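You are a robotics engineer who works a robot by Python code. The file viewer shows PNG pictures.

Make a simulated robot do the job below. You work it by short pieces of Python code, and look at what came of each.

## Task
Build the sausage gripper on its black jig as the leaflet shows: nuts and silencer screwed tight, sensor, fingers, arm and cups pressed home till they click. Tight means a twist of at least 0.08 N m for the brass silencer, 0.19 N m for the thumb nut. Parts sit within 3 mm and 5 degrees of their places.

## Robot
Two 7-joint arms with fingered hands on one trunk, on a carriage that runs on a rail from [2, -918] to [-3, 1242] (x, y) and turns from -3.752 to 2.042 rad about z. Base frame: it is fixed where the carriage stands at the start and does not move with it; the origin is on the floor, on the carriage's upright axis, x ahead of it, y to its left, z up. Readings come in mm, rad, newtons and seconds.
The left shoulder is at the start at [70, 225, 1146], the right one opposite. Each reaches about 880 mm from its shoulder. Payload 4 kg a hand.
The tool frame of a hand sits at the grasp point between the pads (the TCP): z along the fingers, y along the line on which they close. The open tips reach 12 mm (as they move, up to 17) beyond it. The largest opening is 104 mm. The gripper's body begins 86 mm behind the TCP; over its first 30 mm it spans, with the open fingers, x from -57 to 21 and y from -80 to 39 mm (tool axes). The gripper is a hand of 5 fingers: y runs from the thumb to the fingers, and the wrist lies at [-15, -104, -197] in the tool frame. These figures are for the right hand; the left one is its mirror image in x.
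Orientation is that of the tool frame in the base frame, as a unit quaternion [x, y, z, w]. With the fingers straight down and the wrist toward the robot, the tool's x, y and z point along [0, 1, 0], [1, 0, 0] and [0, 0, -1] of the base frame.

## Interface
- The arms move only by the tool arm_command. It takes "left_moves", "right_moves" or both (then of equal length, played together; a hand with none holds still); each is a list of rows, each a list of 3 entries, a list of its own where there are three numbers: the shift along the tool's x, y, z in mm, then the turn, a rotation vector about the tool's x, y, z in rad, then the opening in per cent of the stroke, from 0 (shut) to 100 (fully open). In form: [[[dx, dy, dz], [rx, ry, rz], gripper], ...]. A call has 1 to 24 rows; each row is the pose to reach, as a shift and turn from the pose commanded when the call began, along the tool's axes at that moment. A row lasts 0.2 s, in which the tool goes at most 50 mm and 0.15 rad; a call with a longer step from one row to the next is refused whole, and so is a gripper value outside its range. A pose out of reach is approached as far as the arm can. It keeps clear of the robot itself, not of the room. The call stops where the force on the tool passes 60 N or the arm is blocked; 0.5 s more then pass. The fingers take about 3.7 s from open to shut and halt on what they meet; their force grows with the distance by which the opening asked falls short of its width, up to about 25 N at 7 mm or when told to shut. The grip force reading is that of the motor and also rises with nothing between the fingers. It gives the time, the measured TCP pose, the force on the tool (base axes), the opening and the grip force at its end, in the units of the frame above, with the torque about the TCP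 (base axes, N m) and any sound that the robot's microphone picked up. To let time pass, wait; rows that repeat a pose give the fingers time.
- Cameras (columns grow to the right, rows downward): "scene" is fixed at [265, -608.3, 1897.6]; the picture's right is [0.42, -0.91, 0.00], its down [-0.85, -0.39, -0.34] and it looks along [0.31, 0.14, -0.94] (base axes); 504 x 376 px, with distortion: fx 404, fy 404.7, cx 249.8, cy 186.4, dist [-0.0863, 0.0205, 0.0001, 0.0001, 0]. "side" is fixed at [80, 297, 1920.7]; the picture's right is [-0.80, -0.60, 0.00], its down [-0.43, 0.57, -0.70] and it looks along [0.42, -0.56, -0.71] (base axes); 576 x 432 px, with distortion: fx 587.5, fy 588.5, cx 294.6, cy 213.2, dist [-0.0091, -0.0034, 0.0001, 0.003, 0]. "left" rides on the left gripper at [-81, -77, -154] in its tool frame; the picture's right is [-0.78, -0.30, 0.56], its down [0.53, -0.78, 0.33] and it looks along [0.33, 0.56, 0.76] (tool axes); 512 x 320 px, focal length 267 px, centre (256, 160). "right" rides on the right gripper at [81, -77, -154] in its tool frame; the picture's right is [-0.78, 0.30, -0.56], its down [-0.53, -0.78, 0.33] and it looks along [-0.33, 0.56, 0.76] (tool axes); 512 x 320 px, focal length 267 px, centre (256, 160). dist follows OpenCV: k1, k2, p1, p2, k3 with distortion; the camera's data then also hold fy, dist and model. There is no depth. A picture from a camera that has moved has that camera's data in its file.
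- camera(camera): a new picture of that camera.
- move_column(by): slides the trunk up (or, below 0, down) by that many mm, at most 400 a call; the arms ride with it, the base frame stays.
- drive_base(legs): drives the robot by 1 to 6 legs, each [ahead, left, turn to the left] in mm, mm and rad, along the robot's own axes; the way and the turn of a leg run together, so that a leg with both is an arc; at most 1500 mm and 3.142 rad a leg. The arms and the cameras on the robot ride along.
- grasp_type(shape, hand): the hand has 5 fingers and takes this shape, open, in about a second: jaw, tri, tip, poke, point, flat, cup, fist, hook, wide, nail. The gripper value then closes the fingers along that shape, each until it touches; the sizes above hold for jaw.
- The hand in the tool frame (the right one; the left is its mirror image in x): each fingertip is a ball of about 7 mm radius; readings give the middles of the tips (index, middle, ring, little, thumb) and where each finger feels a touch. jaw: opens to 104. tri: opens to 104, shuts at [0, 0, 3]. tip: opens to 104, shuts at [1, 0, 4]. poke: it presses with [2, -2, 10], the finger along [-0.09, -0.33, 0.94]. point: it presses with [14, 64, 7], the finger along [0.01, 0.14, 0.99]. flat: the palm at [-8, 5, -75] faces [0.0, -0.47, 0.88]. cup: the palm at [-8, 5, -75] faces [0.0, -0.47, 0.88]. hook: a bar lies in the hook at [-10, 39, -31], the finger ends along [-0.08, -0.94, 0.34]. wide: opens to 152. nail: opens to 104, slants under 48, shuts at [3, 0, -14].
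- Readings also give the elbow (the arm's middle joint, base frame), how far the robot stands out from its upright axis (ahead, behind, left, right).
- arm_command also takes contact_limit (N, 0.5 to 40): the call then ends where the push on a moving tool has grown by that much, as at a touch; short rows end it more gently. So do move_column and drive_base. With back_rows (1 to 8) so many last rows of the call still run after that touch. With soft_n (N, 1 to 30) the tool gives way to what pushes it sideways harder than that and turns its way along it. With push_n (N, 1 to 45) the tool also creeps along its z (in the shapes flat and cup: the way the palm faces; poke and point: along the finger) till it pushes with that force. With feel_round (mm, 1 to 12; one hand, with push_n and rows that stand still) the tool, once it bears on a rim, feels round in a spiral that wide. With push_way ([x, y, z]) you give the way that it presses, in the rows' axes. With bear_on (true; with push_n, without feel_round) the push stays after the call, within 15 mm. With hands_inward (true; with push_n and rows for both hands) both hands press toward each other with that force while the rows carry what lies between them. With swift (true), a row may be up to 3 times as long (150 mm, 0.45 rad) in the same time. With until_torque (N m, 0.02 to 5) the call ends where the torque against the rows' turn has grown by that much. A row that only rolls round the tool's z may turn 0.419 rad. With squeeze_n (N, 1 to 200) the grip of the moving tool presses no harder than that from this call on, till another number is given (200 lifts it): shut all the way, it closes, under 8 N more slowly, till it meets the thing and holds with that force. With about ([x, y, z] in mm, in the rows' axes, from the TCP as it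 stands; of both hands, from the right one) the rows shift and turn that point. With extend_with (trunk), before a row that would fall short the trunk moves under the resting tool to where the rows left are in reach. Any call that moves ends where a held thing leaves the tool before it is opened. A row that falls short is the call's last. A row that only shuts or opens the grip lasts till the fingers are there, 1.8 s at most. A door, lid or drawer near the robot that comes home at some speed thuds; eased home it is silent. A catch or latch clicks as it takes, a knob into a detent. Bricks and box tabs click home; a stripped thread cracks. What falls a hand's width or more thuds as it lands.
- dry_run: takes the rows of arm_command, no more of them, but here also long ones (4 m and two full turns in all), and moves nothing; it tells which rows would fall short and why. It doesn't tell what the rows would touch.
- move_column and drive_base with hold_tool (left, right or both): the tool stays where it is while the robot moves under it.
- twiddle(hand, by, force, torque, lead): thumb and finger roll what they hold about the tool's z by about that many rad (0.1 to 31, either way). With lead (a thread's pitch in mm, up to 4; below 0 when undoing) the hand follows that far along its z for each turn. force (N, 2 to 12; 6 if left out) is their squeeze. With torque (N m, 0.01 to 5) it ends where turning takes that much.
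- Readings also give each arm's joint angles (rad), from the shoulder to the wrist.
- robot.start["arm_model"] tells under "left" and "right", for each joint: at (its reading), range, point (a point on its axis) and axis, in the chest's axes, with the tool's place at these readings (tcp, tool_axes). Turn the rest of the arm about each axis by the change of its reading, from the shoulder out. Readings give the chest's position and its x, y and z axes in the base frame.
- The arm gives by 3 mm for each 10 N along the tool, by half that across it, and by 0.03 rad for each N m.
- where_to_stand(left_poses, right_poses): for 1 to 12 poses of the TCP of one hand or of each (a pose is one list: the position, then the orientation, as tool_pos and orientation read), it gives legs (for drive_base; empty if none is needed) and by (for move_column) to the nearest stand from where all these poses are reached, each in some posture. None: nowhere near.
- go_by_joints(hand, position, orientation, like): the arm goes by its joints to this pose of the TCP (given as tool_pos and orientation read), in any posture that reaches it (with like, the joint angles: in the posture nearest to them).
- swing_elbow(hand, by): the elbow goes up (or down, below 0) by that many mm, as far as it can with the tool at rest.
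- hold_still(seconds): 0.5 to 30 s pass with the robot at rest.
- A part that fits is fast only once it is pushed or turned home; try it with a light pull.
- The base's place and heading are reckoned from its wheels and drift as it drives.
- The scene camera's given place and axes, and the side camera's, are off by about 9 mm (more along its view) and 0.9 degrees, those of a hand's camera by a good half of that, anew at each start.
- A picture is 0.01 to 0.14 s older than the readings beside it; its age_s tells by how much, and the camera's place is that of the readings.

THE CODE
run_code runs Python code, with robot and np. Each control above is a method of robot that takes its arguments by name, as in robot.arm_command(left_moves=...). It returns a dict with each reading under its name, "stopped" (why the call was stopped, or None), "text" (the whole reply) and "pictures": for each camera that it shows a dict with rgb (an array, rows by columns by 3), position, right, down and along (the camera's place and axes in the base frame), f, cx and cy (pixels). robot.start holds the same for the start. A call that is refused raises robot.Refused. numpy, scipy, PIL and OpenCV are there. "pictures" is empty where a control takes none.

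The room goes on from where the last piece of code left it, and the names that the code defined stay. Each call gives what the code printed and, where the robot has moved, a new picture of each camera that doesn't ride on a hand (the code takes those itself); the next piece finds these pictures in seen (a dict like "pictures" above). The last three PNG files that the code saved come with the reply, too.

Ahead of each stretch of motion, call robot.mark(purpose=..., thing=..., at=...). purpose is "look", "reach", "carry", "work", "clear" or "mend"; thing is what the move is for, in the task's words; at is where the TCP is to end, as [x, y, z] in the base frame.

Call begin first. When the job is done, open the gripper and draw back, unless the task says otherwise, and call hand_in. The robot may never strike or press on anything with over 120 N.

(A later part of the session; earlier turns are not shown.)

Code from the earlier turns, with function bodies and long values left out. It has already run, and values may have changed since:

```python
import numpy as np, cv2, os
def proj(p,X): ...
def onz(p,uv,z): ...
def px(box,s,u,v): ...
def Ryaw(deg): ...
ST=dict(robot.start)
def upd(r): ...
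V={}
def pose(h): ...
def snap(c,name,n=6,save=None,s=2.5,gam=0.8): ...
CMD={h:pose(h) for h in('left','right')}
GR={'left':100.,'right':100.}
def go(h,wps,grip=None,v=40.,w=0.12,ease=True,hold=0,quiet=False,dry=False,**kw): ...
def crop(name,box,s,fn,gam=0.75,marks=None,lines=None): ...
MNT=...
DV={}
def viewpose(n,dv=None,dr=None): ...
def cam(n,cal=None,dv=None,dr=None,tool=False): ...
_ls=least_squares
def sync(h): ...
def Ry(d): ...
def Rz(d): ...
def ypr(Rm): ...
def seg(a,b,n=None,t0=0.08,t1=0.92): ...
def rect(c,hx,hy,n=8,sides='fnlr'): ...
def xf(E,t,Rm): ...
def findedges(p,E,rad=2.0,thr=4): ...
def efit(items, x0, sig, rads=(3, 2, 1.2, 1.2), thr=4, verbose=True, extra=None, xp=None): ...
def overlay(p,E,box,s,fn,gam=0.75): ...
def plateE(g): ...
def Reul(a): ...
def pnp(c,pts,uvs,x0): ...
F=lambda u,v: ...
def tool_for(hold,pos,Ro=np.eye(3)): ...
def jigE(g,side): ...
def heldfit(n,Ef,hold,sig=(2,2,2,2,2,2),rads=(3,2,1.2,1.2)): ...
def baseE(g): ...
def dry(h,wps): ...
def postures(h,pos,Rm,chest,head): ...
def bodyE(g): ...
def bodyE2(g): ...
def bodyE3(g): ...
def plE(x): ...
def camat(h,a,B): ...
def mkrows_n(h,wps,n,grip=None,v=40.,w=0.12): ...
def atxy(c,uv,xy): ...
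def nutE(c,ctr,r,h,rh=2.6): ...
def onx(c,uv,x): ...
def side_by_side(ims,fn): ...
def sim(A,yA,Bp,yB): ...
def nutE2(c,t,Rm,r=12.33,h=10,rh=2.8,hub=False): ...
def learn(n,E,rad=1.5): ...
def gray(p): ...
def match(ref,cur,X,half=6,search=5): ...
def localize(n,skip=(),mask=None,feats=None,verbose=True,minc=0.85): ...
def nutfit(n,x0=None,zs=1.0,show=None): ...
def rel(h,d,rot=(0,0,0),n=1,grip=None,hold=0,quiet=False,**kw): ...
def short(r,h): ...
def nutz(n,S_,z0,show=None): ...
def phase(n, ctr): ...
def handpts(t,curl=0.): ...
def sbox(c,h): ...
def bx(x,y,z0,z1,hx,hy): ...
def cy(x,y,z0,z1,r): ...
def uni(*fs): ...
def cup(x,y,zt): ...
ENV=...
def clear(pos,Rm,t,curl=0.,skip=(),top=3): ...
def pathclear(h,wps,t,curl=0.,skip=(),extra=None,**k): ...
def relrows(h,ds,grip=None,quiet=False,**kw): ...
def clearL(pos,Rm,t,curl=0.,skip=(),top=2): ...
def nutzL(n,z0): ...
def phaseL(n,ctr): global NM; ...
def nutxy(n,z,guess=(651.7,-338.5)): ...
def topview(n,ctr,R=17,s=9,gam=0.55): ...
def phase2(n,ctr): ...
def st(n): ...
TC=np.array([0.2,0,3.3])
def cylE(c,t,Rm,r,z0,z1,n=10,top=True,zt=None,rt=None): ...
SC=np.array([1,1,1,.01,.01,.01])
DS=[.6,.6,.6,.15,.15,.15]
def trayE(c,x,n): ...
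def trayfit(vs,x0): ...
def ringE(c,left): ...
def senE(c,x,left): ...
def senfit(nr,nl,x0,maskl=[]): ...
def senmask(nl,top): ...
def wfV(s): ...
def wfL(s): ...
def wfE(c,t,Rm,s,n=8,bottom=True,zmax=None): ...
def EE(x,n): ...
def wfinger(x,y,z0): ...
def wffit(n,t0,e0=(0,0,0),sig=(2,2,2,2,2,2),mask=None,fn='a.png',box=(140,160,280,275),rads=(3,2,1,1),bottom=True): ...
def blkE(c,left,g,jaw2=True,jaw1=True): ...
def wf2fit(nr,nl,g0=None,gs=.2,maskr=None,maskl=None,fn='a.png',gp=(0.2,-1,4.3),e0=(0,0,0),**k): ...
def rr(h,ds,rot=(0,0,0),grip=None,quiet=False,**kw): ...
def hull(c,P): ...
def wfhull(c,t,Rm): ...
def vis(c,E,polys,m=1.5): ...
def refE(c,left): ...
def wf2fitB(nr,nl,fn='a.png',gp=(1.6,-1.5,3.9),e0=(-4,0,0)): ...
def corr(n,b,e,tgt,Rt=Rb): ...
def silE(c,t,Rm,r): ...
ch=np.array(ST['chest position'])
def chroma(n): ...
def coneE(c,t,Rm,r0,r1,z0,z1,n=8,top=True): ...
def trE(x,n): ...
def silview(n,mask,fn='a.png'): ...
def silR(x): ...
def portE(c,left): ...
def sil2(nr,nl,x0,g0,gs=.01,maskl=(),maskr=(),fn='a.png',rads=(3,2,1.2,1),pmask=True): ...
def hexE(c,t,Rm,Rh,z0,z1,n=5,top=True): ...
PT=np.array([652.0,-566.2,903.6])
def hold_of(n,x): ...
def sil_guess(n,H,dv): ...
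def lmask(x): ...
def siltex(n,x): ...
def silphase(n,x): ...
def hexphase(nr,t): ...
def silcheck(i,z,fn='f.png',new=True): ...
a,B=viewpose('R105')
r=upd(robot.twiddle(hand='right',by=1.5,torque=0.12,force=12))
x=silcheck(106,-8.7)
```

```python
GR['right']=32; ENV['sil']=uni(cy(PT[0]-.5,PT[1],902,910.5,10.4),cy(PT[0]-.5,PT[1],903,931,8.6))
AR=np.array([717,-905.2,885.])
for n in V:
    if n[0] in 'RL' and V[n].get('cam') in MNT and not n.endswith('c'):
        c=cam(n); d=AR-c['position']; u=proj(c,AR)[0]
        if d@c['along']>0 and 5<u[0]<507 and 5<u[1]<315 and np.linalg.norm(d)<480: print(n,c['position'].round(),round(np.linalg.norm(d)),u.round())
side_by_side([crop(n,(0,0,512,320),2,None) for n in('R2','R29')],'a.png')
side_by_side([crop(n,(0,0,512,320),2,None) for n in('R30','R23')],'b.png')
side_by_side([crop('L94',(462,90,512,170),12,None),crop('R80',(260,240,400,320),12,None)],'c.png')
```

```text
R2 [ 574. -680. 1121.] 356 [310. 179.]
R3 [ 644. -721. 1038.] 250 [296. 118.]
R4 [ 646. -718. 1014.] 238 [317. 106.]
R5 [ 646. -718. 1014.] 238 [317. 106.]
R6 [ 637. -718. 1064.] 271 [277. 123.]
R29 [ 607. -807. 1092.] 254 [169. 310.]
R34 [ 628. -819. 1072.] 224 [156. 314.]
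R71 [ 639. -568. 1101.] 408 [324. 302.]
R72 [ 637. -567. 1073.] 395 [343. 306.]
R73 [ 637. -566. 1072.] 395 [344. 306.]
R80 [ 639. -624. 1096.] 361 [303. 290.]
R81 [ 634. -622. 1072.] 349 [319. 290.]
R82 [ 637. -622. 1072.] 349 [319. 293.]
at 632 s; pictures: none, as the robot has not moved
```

View /workdir/runs/start0/a.png

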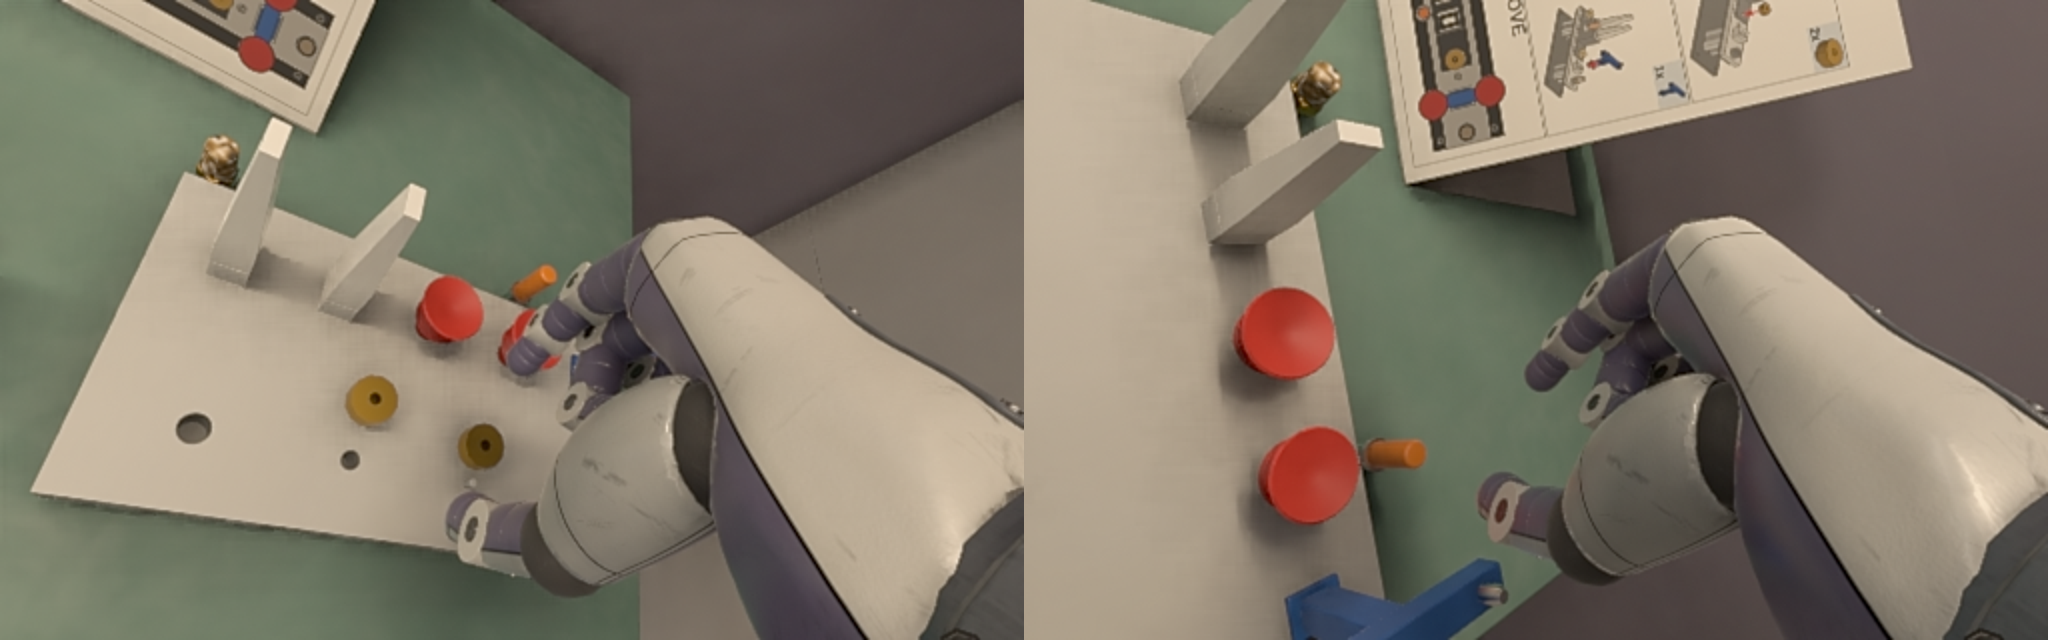

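View /workdir/runs/start0/b.png

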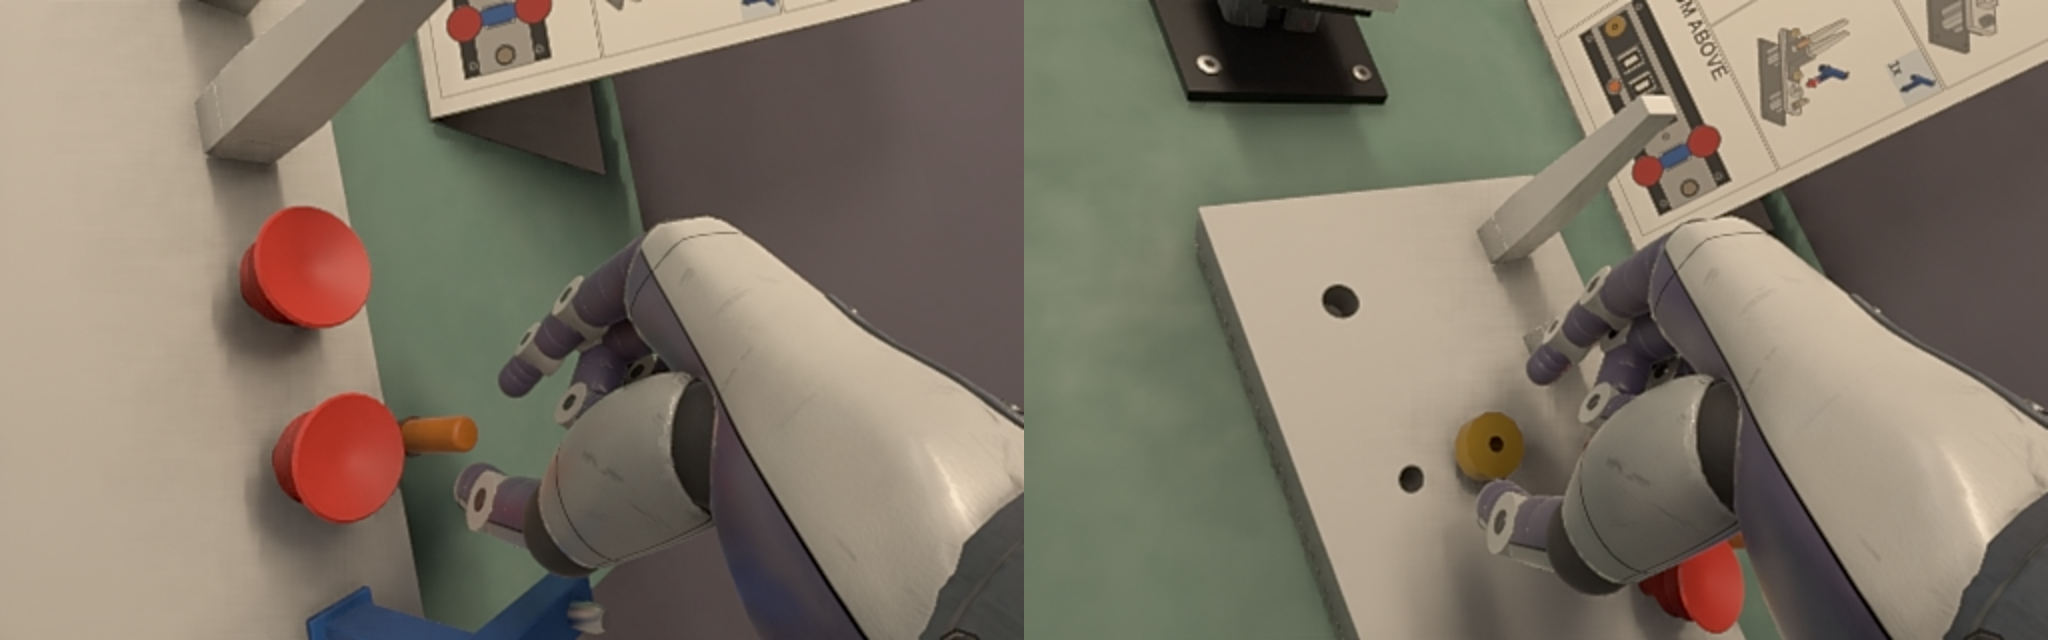

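View /workdir/runs/start0/c.png

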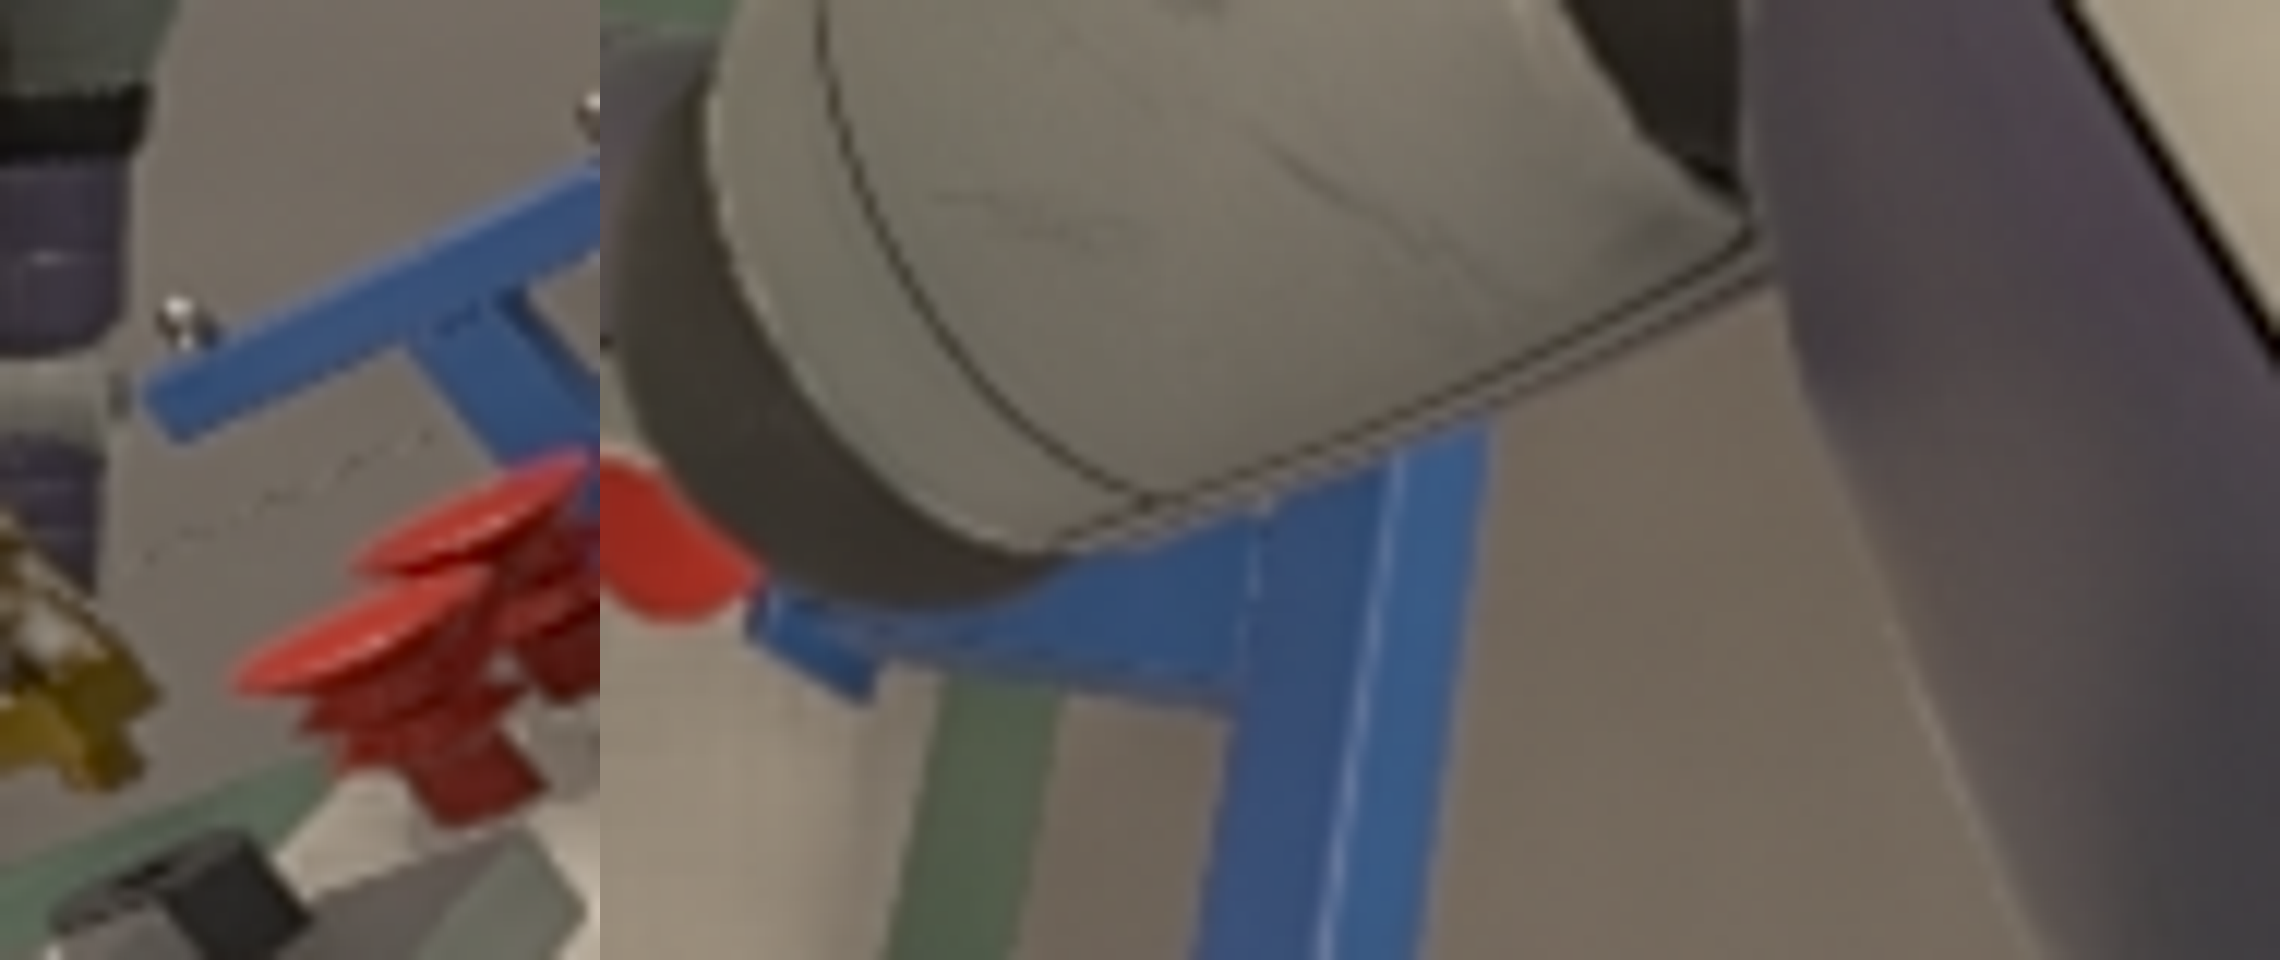

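```python
cs=cam('S70'); print(onz(cs,(445,232),0),onz(cs,(400,372),0))
AB=np.array([716.8,-905.2,913.]); SK=np.array([651.5,-523.3,907.])
sync('right'); p0,Rs=CMD['right']
for tl in(-35,-40):
    Ra=Ryaw(90.4)@Ry(tl); tg=AB-Ra@TC; pl=SK+[0,0,68.5]-Ra@TC
    print(tl,postures('right',tg,Ra,ch,0),postures('right',pl,Ra,ch,0),clear(tg,Ra,23),clear(pl,Ra,23))
    wps=[(p0+[0,0,30],Rs),(p0+[10,-50,55],Ryaw(66)@Ry(-8)),(tg+[-3,40,50],Ra),(tg+[0,0,28],Ra)]
    print(pathclear('right',wps,23)); dry('right',wps+[(tg,Ra),(tg+[0,0,60],Ra),(pl+[0,0,30],Ra),(pl,Ra)])
    c=camat('right',tg+[0,0,28],Ra); print(proj(c,[AB,AB-[0,0,68],AB+[37,0,10],AB+[-37,0,10]]).round().tolist())
```

```text
[ 1090.   -1277.97     0.  ] [  397.06 -1273.71     0.  ]
-35 643 481 [(8.2, 'arm', 'thumb'), (32.1, 'cup2', 'index'), (60.2, 'tray', 'thumb')] [(37.6, 'sil', 'thumb'), (46.8, 'wf1', 'index'), (56.3, 'jaws', 'index')]
((6.7, 'sil', 'index'), [651.0, -567.0, 929.0])
every row is in reach
right fingertips at the last pose, as now bent (base frame): [[652.0, -500.0, 976.0], [630.0, -528.0, 1022.0], [639.0, -531.0, 1039.0], [645.0, -532.0, 1051.0], [652.0, -549.0, 977.0]]
[[216.0, 210.0], [150.0, 201.0], [245.0, 234.0], [205.0, 182.0]]
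-40 632 467 [(8.2, 'arm', 'thumb'), (32.1, 'cup2', 'index'), (60.2, 'tray', 'thumb')] [(37.6, 'sil', 'thumb'), (47.2, 'wf1', 'index'), (55.9, 'jaws', 'index')]
((6.7, 'sil', 'index'), [651.0, -567.0, 929.0])
every row is in reach
right fingertips at the last pose, as now bent (base frame): [[652.0, -500.0, 976.0], [626.0, -528.0, 1020.0], [634.0, -531.0, 1037.0], [639.0, -532.0, 1050.0], [652.0, -549.0, 977.0]]
[[215.0, 208.0], [144.0, 196.0], [241.0, 232.0], [208.0, 181.0]]
at 632 s; pictures: scene, side
```

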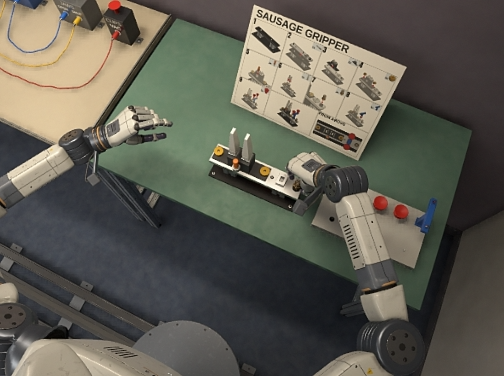

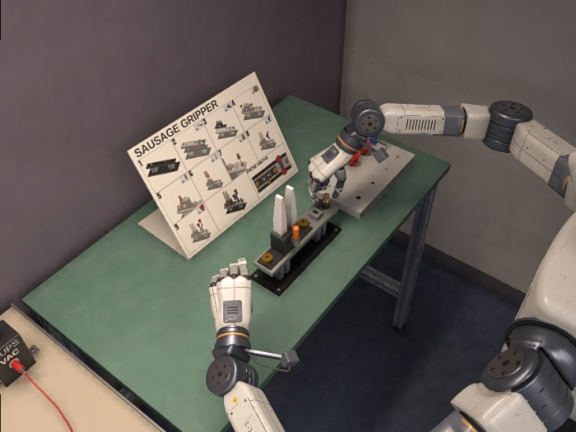

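```python
Ra=Ryaw(90.4)@Ry(-36); tg=AB-Ra@TC
robot.mark(purpose='clear',thing='brass silencer',at=(p0+[0,-2,30]).tolist())
r=relrows('right',[[0.3,0,6],[0.5,0,17],[1,-2,30]],grip=31)
robot.mark(purpose='reach',thing='blue arm',at=tg.tolist())
sync('right')
r=go('right',[(p0+[10,-50,55],Ryaw(66)@Ry(-8)),(tg+[-3,40,50],Ra),(tg+[0,0,24],Ra)],hold=1,quiet=True); short(r,'right')
snap('right','R110',save='a.png'); snap('left','L110'); DV['L110']=DV['L61']
crop('R110',(135,155,275,260),10,'b.png'); crop('L110',(440,80,512,190),9,'c.png');
```

```text
time: 633.1 | tool_pos: [652.5, -567.9, 950.5] | force: [-0.2, 0.2, 0.0] | moment: [-0.01, -0.03, -0.02] | opening: 32.7 | grip_force: 0.1 | shape: tip | fingertips: [[-0.2, 22.9, 4.3], [-8.8, -3.8, -47.4], [-25.4, -6.7, -54.9], [-35.4, -8.3, -62.3], [0.2, -24.6, 3.5]]
stopped: None | err [-1.12  0.01  1.81] [0.22 0.25 0.4 ]
time: 635.7 | tool_pos: [713.9, -905.2, 941.6] | force: [0.1, 0.3, 0.1] | moment: [0.0, -0.01, 0.01] | opening: 33.0 | grip_force: 0.0 | shape: tip | fingertips: [[-0.2, 22.9, 4.3], [-8.8, -3.8, -47.4], [-25.4, -6.7, -54.9], [-35.4, -8.3, -62.3], [0.2, -24.6, 3.5]]
at 636 s; pictures: scene, side, a.png, b.png, c.png
```

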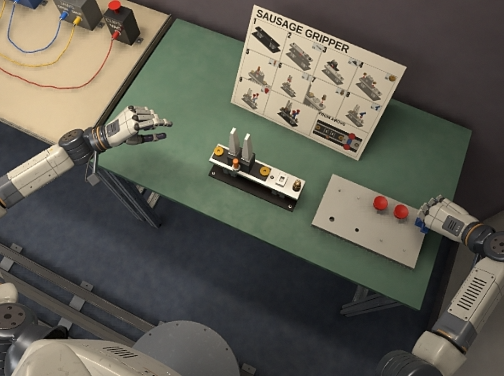

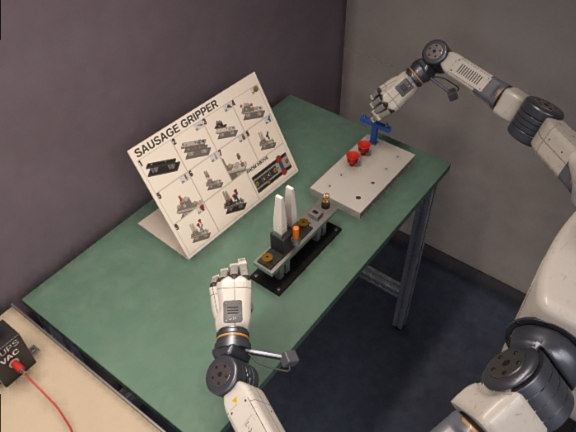

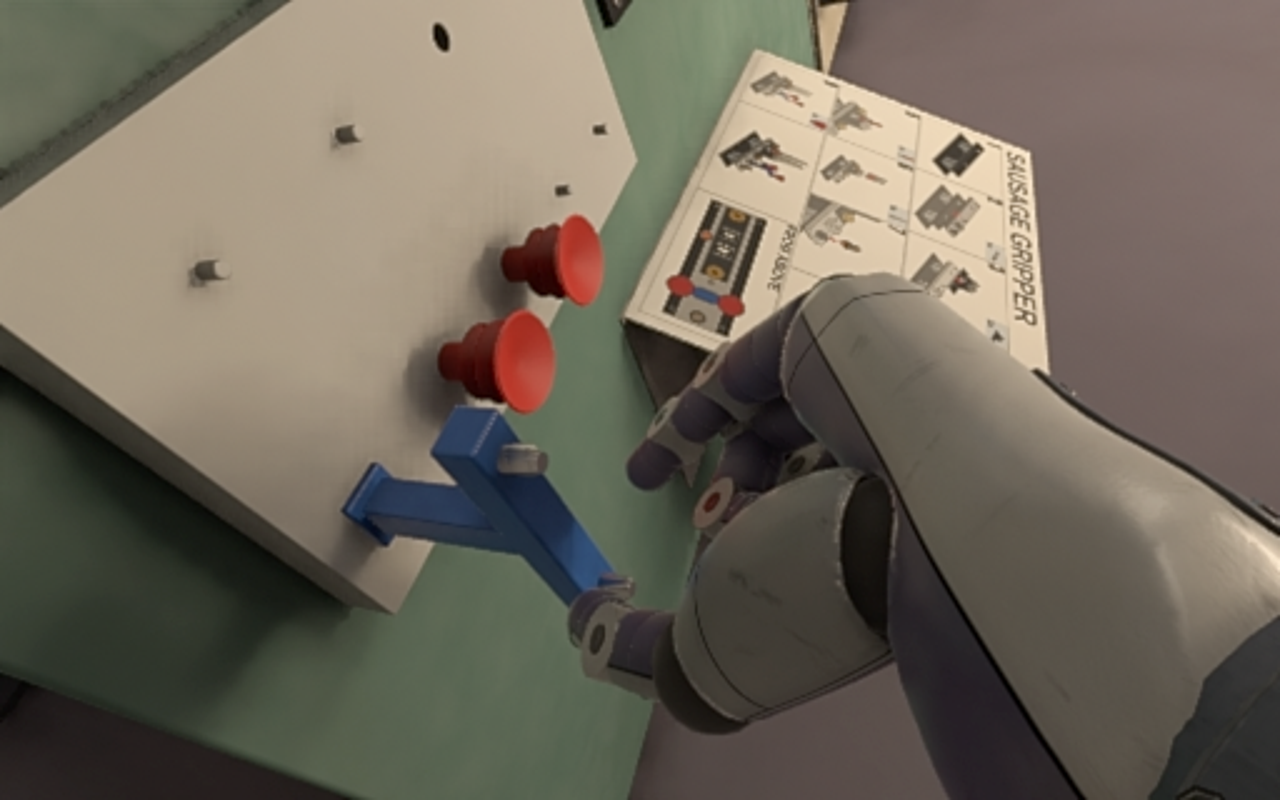

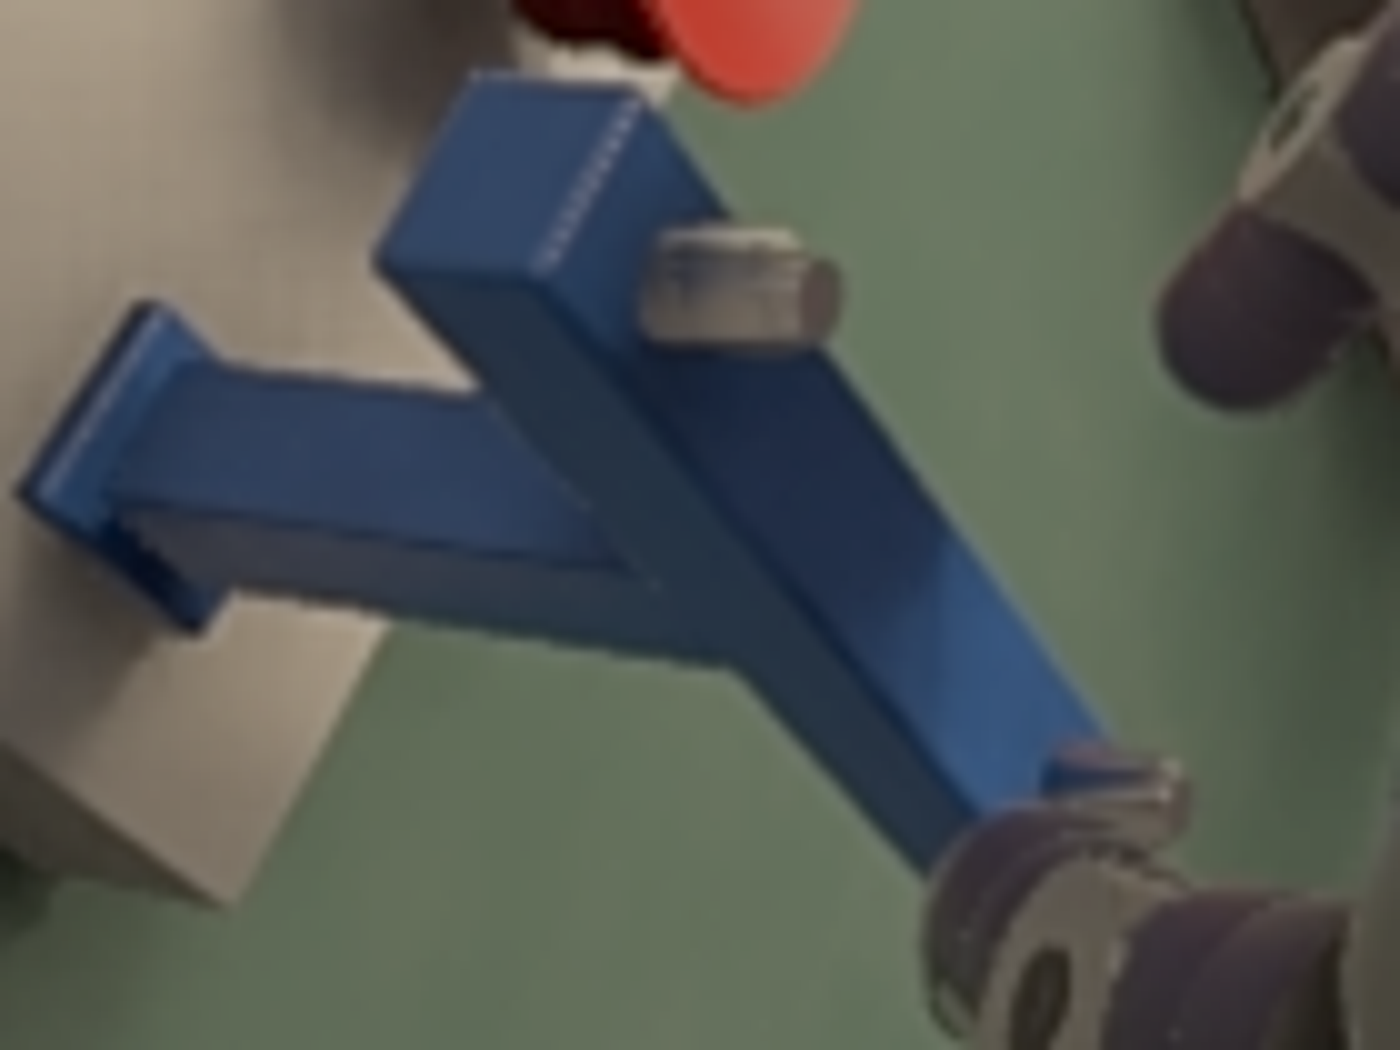

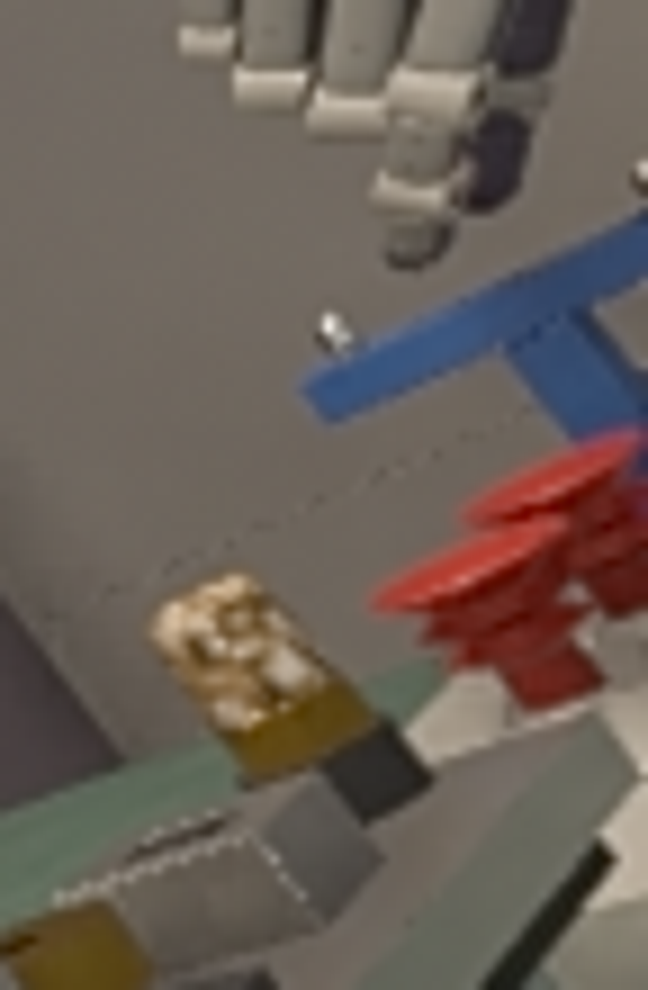

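```python
def armboxes(g,tenon=False):
    cx,cy_,ct,px_,py_,L_,z0,z1,pd,pr,ph,tx,ty,tl=g
    B=[(np.array([-cx,-cy_,0]),np.array([cx,cy_,ct])),(np.array([-px_,-py_,ct]),np.array([px_,py_,z0])),(np.array([-L_,-py_,z0]),np.array([L_,py_,z1]))]
    if tenon: B.append((np.array([-tx,-ty,-tl]),np.array([tx,ty,0])))
    return B
def boxedges(lo,hi,ns,skip=''):
    E=[]
    for ax in range(3):
        if 'xyz'[ax] in skip: continue
        o=[i for i in range(3) if i!=ax]
        for s in(0,1):
            for t in(0,1):
                a=lo.astype(float).copy(); a[o[0]]=(lo,hi)[s][o[0]]; a[o[1]]=(lo,hi)[t][o[1]]; b=a.copy(); b[ax]=hi[ax]; E.append(seg(a,b,ns[ax],.12,.88))
    return np.vstack(E)
def occl(o,P,boxes,eps=0.15):
    d=P-o; hid=np.zeros(len(P),bool)
    for lo,hi in boxes:
        with np.errstate(divide='ignore',invalid='ignore'):
            t1=(lo+eps-o)/d; t2=(hi-eps-o)/d
        tn=np.minimum(t1,t2).max(1); tf=np.maximum(t1,t2).min(1); hid|=(tn<tf)&(tn<1)&(tf>0)
    return hid
def armE(c,t,Rm,g,tenon=False):
    B=armboxes(g,tenon); E=[boxedges(*B[0],(6,6,2)),boxedges(*B[1],(1,1,16),'xy'),boxedges(*B[2],(24,6,5))]
    if tenon: E.append(boxedges(*B[3],(4,4,5)))
    E=[xf(np.vstack(E),t,Rm)]+[cylE(c,t+Rm@[s*g[8],0,0],Rm,g[9],g[7]+1,g[7]+g[10],4) for s in(-1,1)]
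    return np.vstack(E)
def armvis(c,t,Rm,g,tenon=False):
    E=armE(c,t,Rm,g,tenon); return ~occl(Rm.T@(c['position']-t),(E[:,:3]-t)@Rm,armboxes(g,tenon))
AG=np.array([12,10,3,8,6,44,63.5,73.5,36.7,3,9.6,7,5,14.])
HANDM=lambda t=0:[[(226,240),(230,233),(240,229),(250,232),(262,238),(272,215),(290,195),(320,180),(312,140),(322,112),(360,105),(512,210),(512,320),(365,320),(355,268),(300,292),(280,296),(262,282),(226,262)]]
vs=['R110','R30','R29','R71','L110']
for n in vs: V[n]['eg']=0.7; V[n]['mask']=HANDM() if n[0]=='R' else [[(470,150),(490,136),(512,125),(512,200),(470,200)]]
V['R30']['mask']=V['R29']['mask']=HANDM()
cf={n:(lambda x,i=i,n=n:cam(n,dv=x[20+6*i:26+6*i]*SC)) for i,n in enumerate(vs)}
x0=np.r_[716.8,-905.2,844.5,0.4,0,0,AG,np.concatenate([DV.get(n,np.zeros(6))/SC for n in vs])]
K={n:armvis(cf[n](x0),x0[:3],Reul(x0[3:6]),AG) for n in vs}
fe={n:(lambda x,n=n:armE(cf[n](x),x[:3],Reul(x[3:6]),x[6:20])[K[n]]) for n in vs}
x=efit([(cf[n],fe[n]) for n in vs],x0,np.r_[2,2,.5,2,1,1,np.ones(14)*1.5,DS*5],rads=(4,3,2,1.2,1),thr=3)
ims=[overlay(cf['R110'](x),fe['R110'](x),(130,155,270,255),8,None),overlay(cf['R30'](x),fe['R30'](x),(145,220,310,320),8,None)]
side_by_side(ims,'h.png')
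```

```text
fit [ 716.44 -906.01  845.23    0.46    0.87    0.14   11.34   10.16    0.06    7.82    7.06   47.51   58.73   72.54   36.53    2.75    8.25    7.      5.
   14.     -0.03   -0.37   -0.22   -0.09   -0.23    0.07    0.54   -0.58    0.03   -0.09    0.17   -0.      0.2     0.06    0.17    0.21    0.08   -0.06
   -0.28    0.58   -1.21    0.05    0.14   -0.06   -0.16    0.26   -0.68    0.01   -0.04   -0.01] 
 sd [0.36 0.36 0.37 0.08 0.08 0.07 0.07 0.07 0.11 0.04 0.03 0.12 0.18 0.19 0.11 0.04 0.09 1.5  1.5  1.5  0.36 0.42 0.34 0.13 0.13 0.14 0.33 0.34 0.31 0.12 0.14
 0.14 0.35 0.35 0.38 0.12 0.13 0.13 0.4  0.51 0.41 0.13 0.13 0.13 0.53 0.59 0.53 0.08 0.14 0.09] 
 n/med [(174, 0.2), (72, 0.15), (115, 0.21), (119, 0.28), (106, 0.21)]
at 636 s; pictures: none, as the robot has not moved
```

View /workdir/runs/start0/h.png

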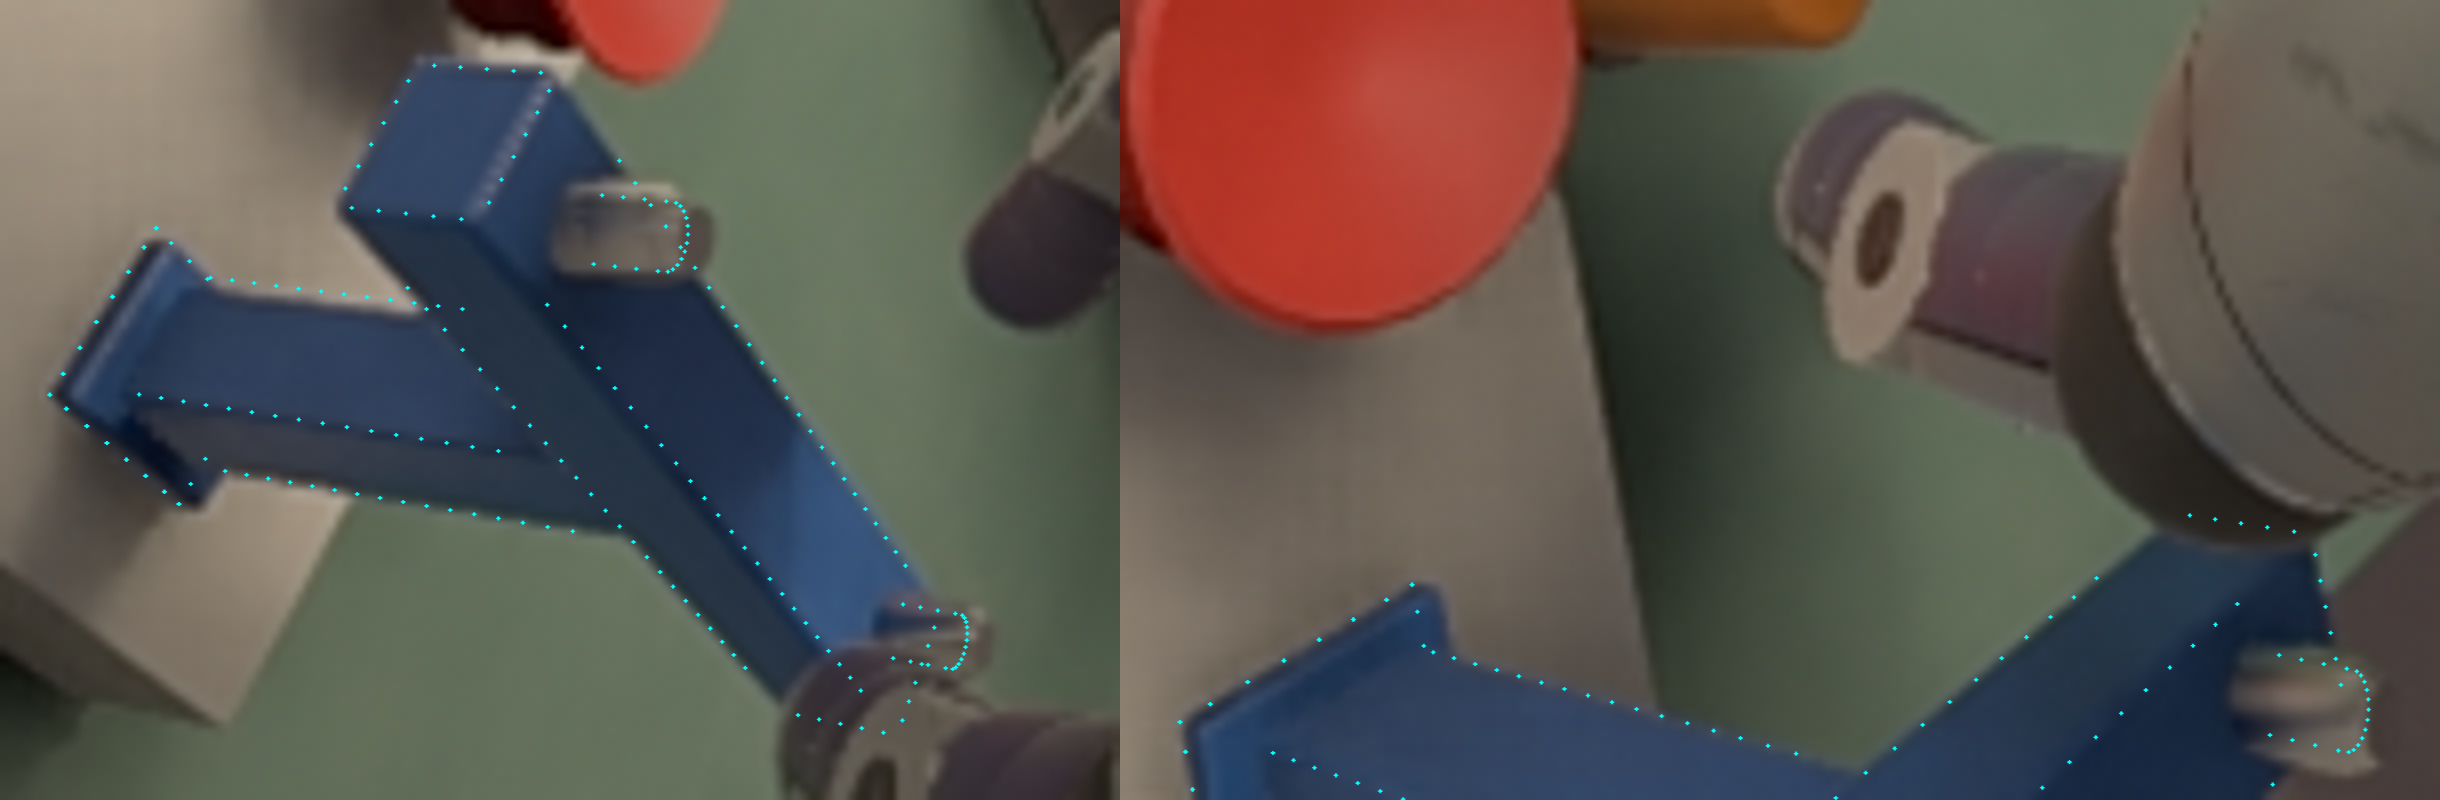

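```python
U=np.array([px((135,155),10,*q) for q in[(478,70),(640,95),(372,258),(538,275),(138,303),(15,492),(185,632),(35,495),(105,497),(732,668),(635,570),(818,297),(1178,800)]])
def AP(g):
    cx,cy_,ct,px_,w,L_,z0,z1,pd,pr,ph=g[:11]
    return np.array([(-L_,w,z0),(-L_,w,z1),(-L_,-w,z0),(-L_,-w,z1),(-cx,cy_,0),(-cx,-cy_,0),(cx,-cy_,0),(-cx,-cy_,ct),(-px_,-w,ct),(px_,-w,z0),(-px_,-w,z0),(-pd,0,z1+ph),(pd,0,z1+ph)])
c=cam('R110')
s=_ls(lambda y:np.r_[(proj(c,AP(y[6:])@Reul(y[3:6]).T+y[:3])-U).ravel()/.4,(y-x0[:20])/np.r_[3,3,.3,1,1,1,np.ones(14)*4]],x0[:20]); print(s.x)
x1=x0.copy(); x1[:20]=s.x; x1[15]=3.5
K={n:armvis(cf[n](x1),x1[:3],Reul(x1[3:6]),x1[6:20]) for n in vs}
x=efit([(cf[n],fe[n]) for n in vs],x1,np.r_[2,2,.5,2,1,1,np.ones(14)*.7,DS*5],rads=(2,1.5,1.2,1),thr=3)
ims=[overlay(cf['R110'](x),fe['R110'](x),(130,155,270,255),7,None),overlay(cf['R30'](x),fe['R30'](x),(145,220,310,320),7,None)]
side_by_side(ims,'i.png')
```

```text
[ 717.83 -905.52  844.5    -0.76   -0.65   -0.09   11.78    9.56    3.49    7.25    7.25   45.33   58.9    72.48   34.75    3.     11.95    7.      5.
   14.  ]
fit [ 716.72 -905.68  845.31    0.41    0.24   -0.27   11.71    9.99    2.28    7.76    7.     46.83   58.96   72.89   35.37    2.86   11.      7.      5.
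   14.     -1.3    -0.37    1.35    0.01   -0.04    0.22    0.81   -0.5    -0.21    0.03    0.06   -0.11    1.16   -0.35   -1.57    0.12   -0.14   -0.07
   -0.26    1.08   -0.98   -0.04    0.23    0.01   -0.08    0.03   -0.61   -0.     -0.05   -0.03] 
 sd [0.36 0.36 0.36 0.08 0.08 0.07 0.07 0.07 0.13 0.04 0.03 0.12 0.17 0.19 0.1  0.04 0.08 0.7  0.7  0.7  0.36 0.42 0.32 0.13 0.13 0.14 0.34 0.34 0.31 0.12 0.14
 0.14 0.35 0.35 0.37 0.12 0.13 0.13 0.4  0.52 0.41 0.13 0.13 0.13 0.53 0.59 0.53 0.08 0.14 0.09] 
 n/med [(184, 0.21), (67, 0.23), (119, 0.22), (120, 0.24), (107, 0.29)]
at 636 s; pictures: none, as the robot has not moved
```

View /workdir/runs/start0/i.png

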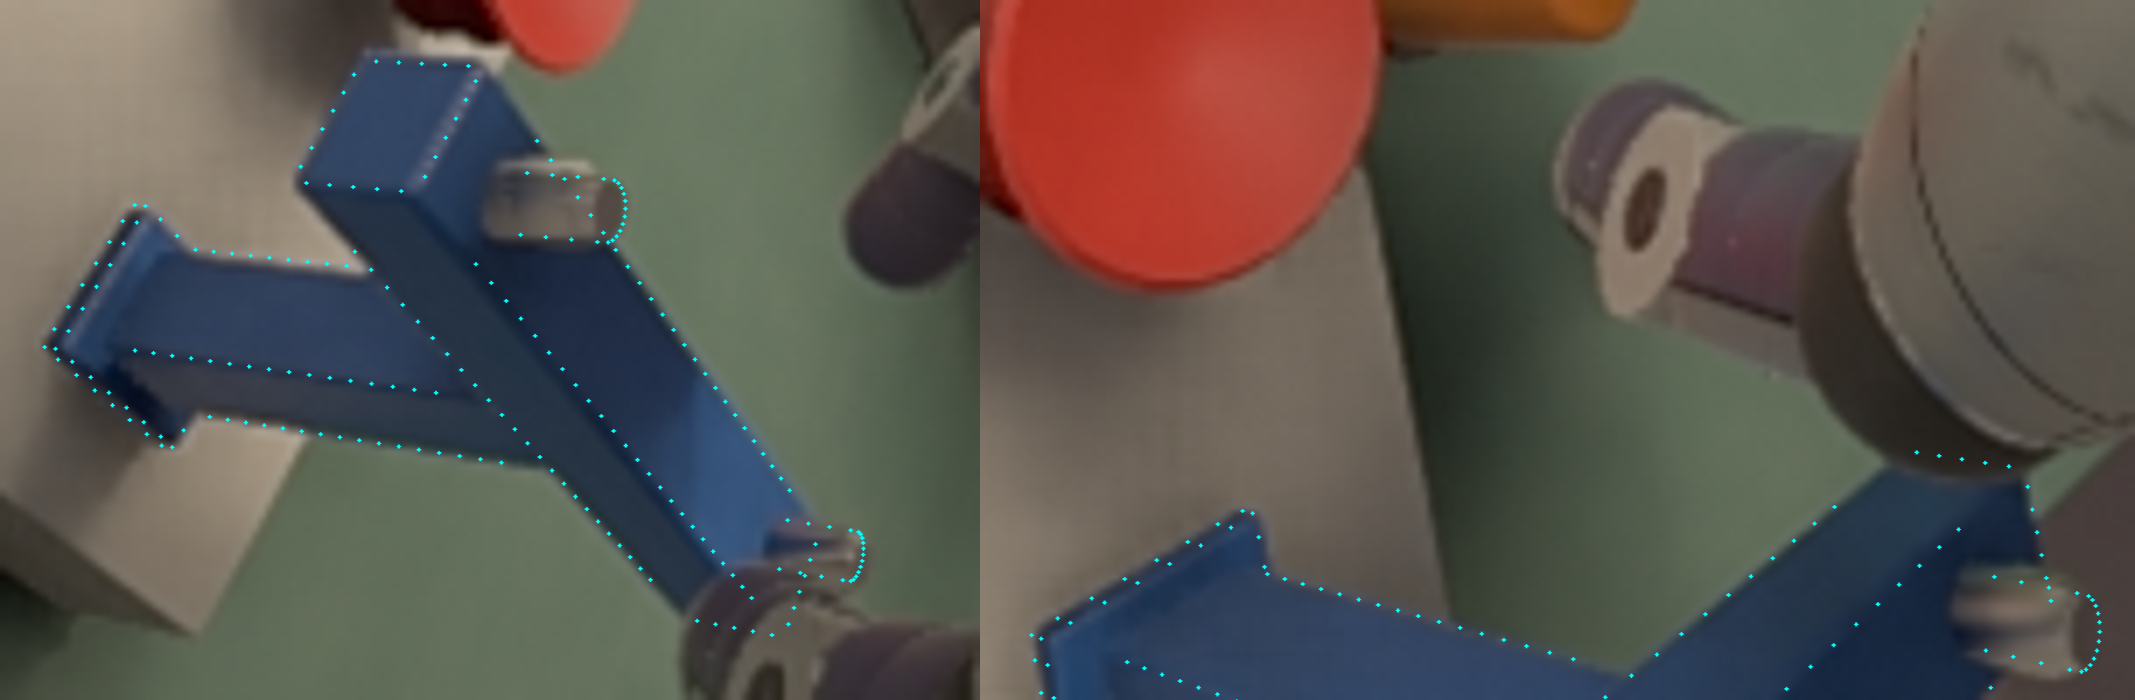

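```python
def armboxes(g,tenon=False):
    cx,cy_,ct,px_,py_,L_,z0,z1,pd,pr,ph,tx,ty,tl,w=g
    B=[(np.array([-cx,-cy_,0]),np.array([cx,cy_,ct])),(np.array([-px_,-py_,ct]),np.array([px_,py_,z0])),(np.array([-L_,-w,z0]),np.array([L_,w,z1]))]
    if tenon: B.append((np.array([-tx,-ty,-tl]),np.array([tx,ty,0])))
    return B
def armE(c,t,Rm,g,tenon=False):
    B=armboxes(g,tenon); E=[boxedges(*B[0],(6,6,2)),boxedges(*B[1],(1,1,16),'xy'),boxedges(*B[2],(24,6,5))]
    if tenon: E.append(boxedges(*B[3],(4,4,5)))
    E=[xf(np.vstack(E),t,Rm)]+[cylE(c,t+Rm@[s*g[8],0,0],Rm,g[9],g[7]+1,g[7]+g[10]-2.5,4,zt=g[7]+g[10],rt=g[9]-1.0)[[0,1,2,3,4,5,6,7,10,12,15,17]] for s in(-1,1)]
    return np.vstack(E)
cf={n:(lambda x,i=i,n=n:cam(n,dv=x[21+6*i:27+6*i]*SC)) for i,n in enumerate(vs)}
fe={n:(lambda x,n=n:armE(cf[n](x),x[:3],Reul(x[3:6]),x[6:21])[K[n]]) for n in vs}
x1=np.r_[717,-905.6,844.6,0.3,0,0,12,10,3,8,6.5,46.5,59,73,35.5,3.7,12,7,5,14,7.6,np.concatenate([DV.get(n,np.zeros(6))/SC for n in vs])]
K={n:armvis(cf[n](x1),x1[:3],Reul(x1[3:6]),x1[6:21]) for n in vs}
x=efit([(cf[n],fe[n]) for n in vs],x1,np.r_[2,2,.5,2,1,1,np.ones(15)*.7,DS*5],rads=(2.5,2,1.5,1.2,1),thr=3)
ims=[overlay(cf['R110'](x),fe['R110'](x),(130,155,270,255),7,None),overlay(cf['R30'](x),fe['R30'](x),(145,220,310,320),7,None)]
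side_by_side(ims,'a.png')
```

```text
fit [ 717.06 -905.72  844.76    0.2    -0.07   -0.02   11.51    9.49    0.08    7.86    6.49   47.26   60.03   73.1    35.24    3.26   11.93    7.      5.
   14.      7.36   -0.34   -0.06    0.52    0.18    0.19    0.08    0.64   -0.66    0.17   -0.11    0.09   -0.05    0.25    0.13   -0.64   -0.15   -0.11
    0.01   -0.19    0.46   -0.6     0.06    0.08   -0.04   -0.14    0.03   -0.53   -0.01   -0.14   -0.05] 
 sd [0.36 0.36 0.36 0.08 0.08 0.07 0.07 0.07 0.12 0.04 0.05 0.12 0.18 0.19 0.11 0.05 0.1  0.7  0.7  0.7  0.03 0.36 0.42 0.33 0.13 0.13 0.14 0.33 0.34 0.32 0.12
 0.14 0.14 0.35 0.35 0.37 0.12 0.13 0.13 0.4  0.52 0.41 0.13 0.13 0.13 0.53 0.59 0.53 0.08 0.14 0.09] 
 n/med [(172, 0.17), (64, 0.1), (109, 0.13), (118, 0.22), (97, 0.15)]
at 636 s; pictures: none, as the robot has not moved
```

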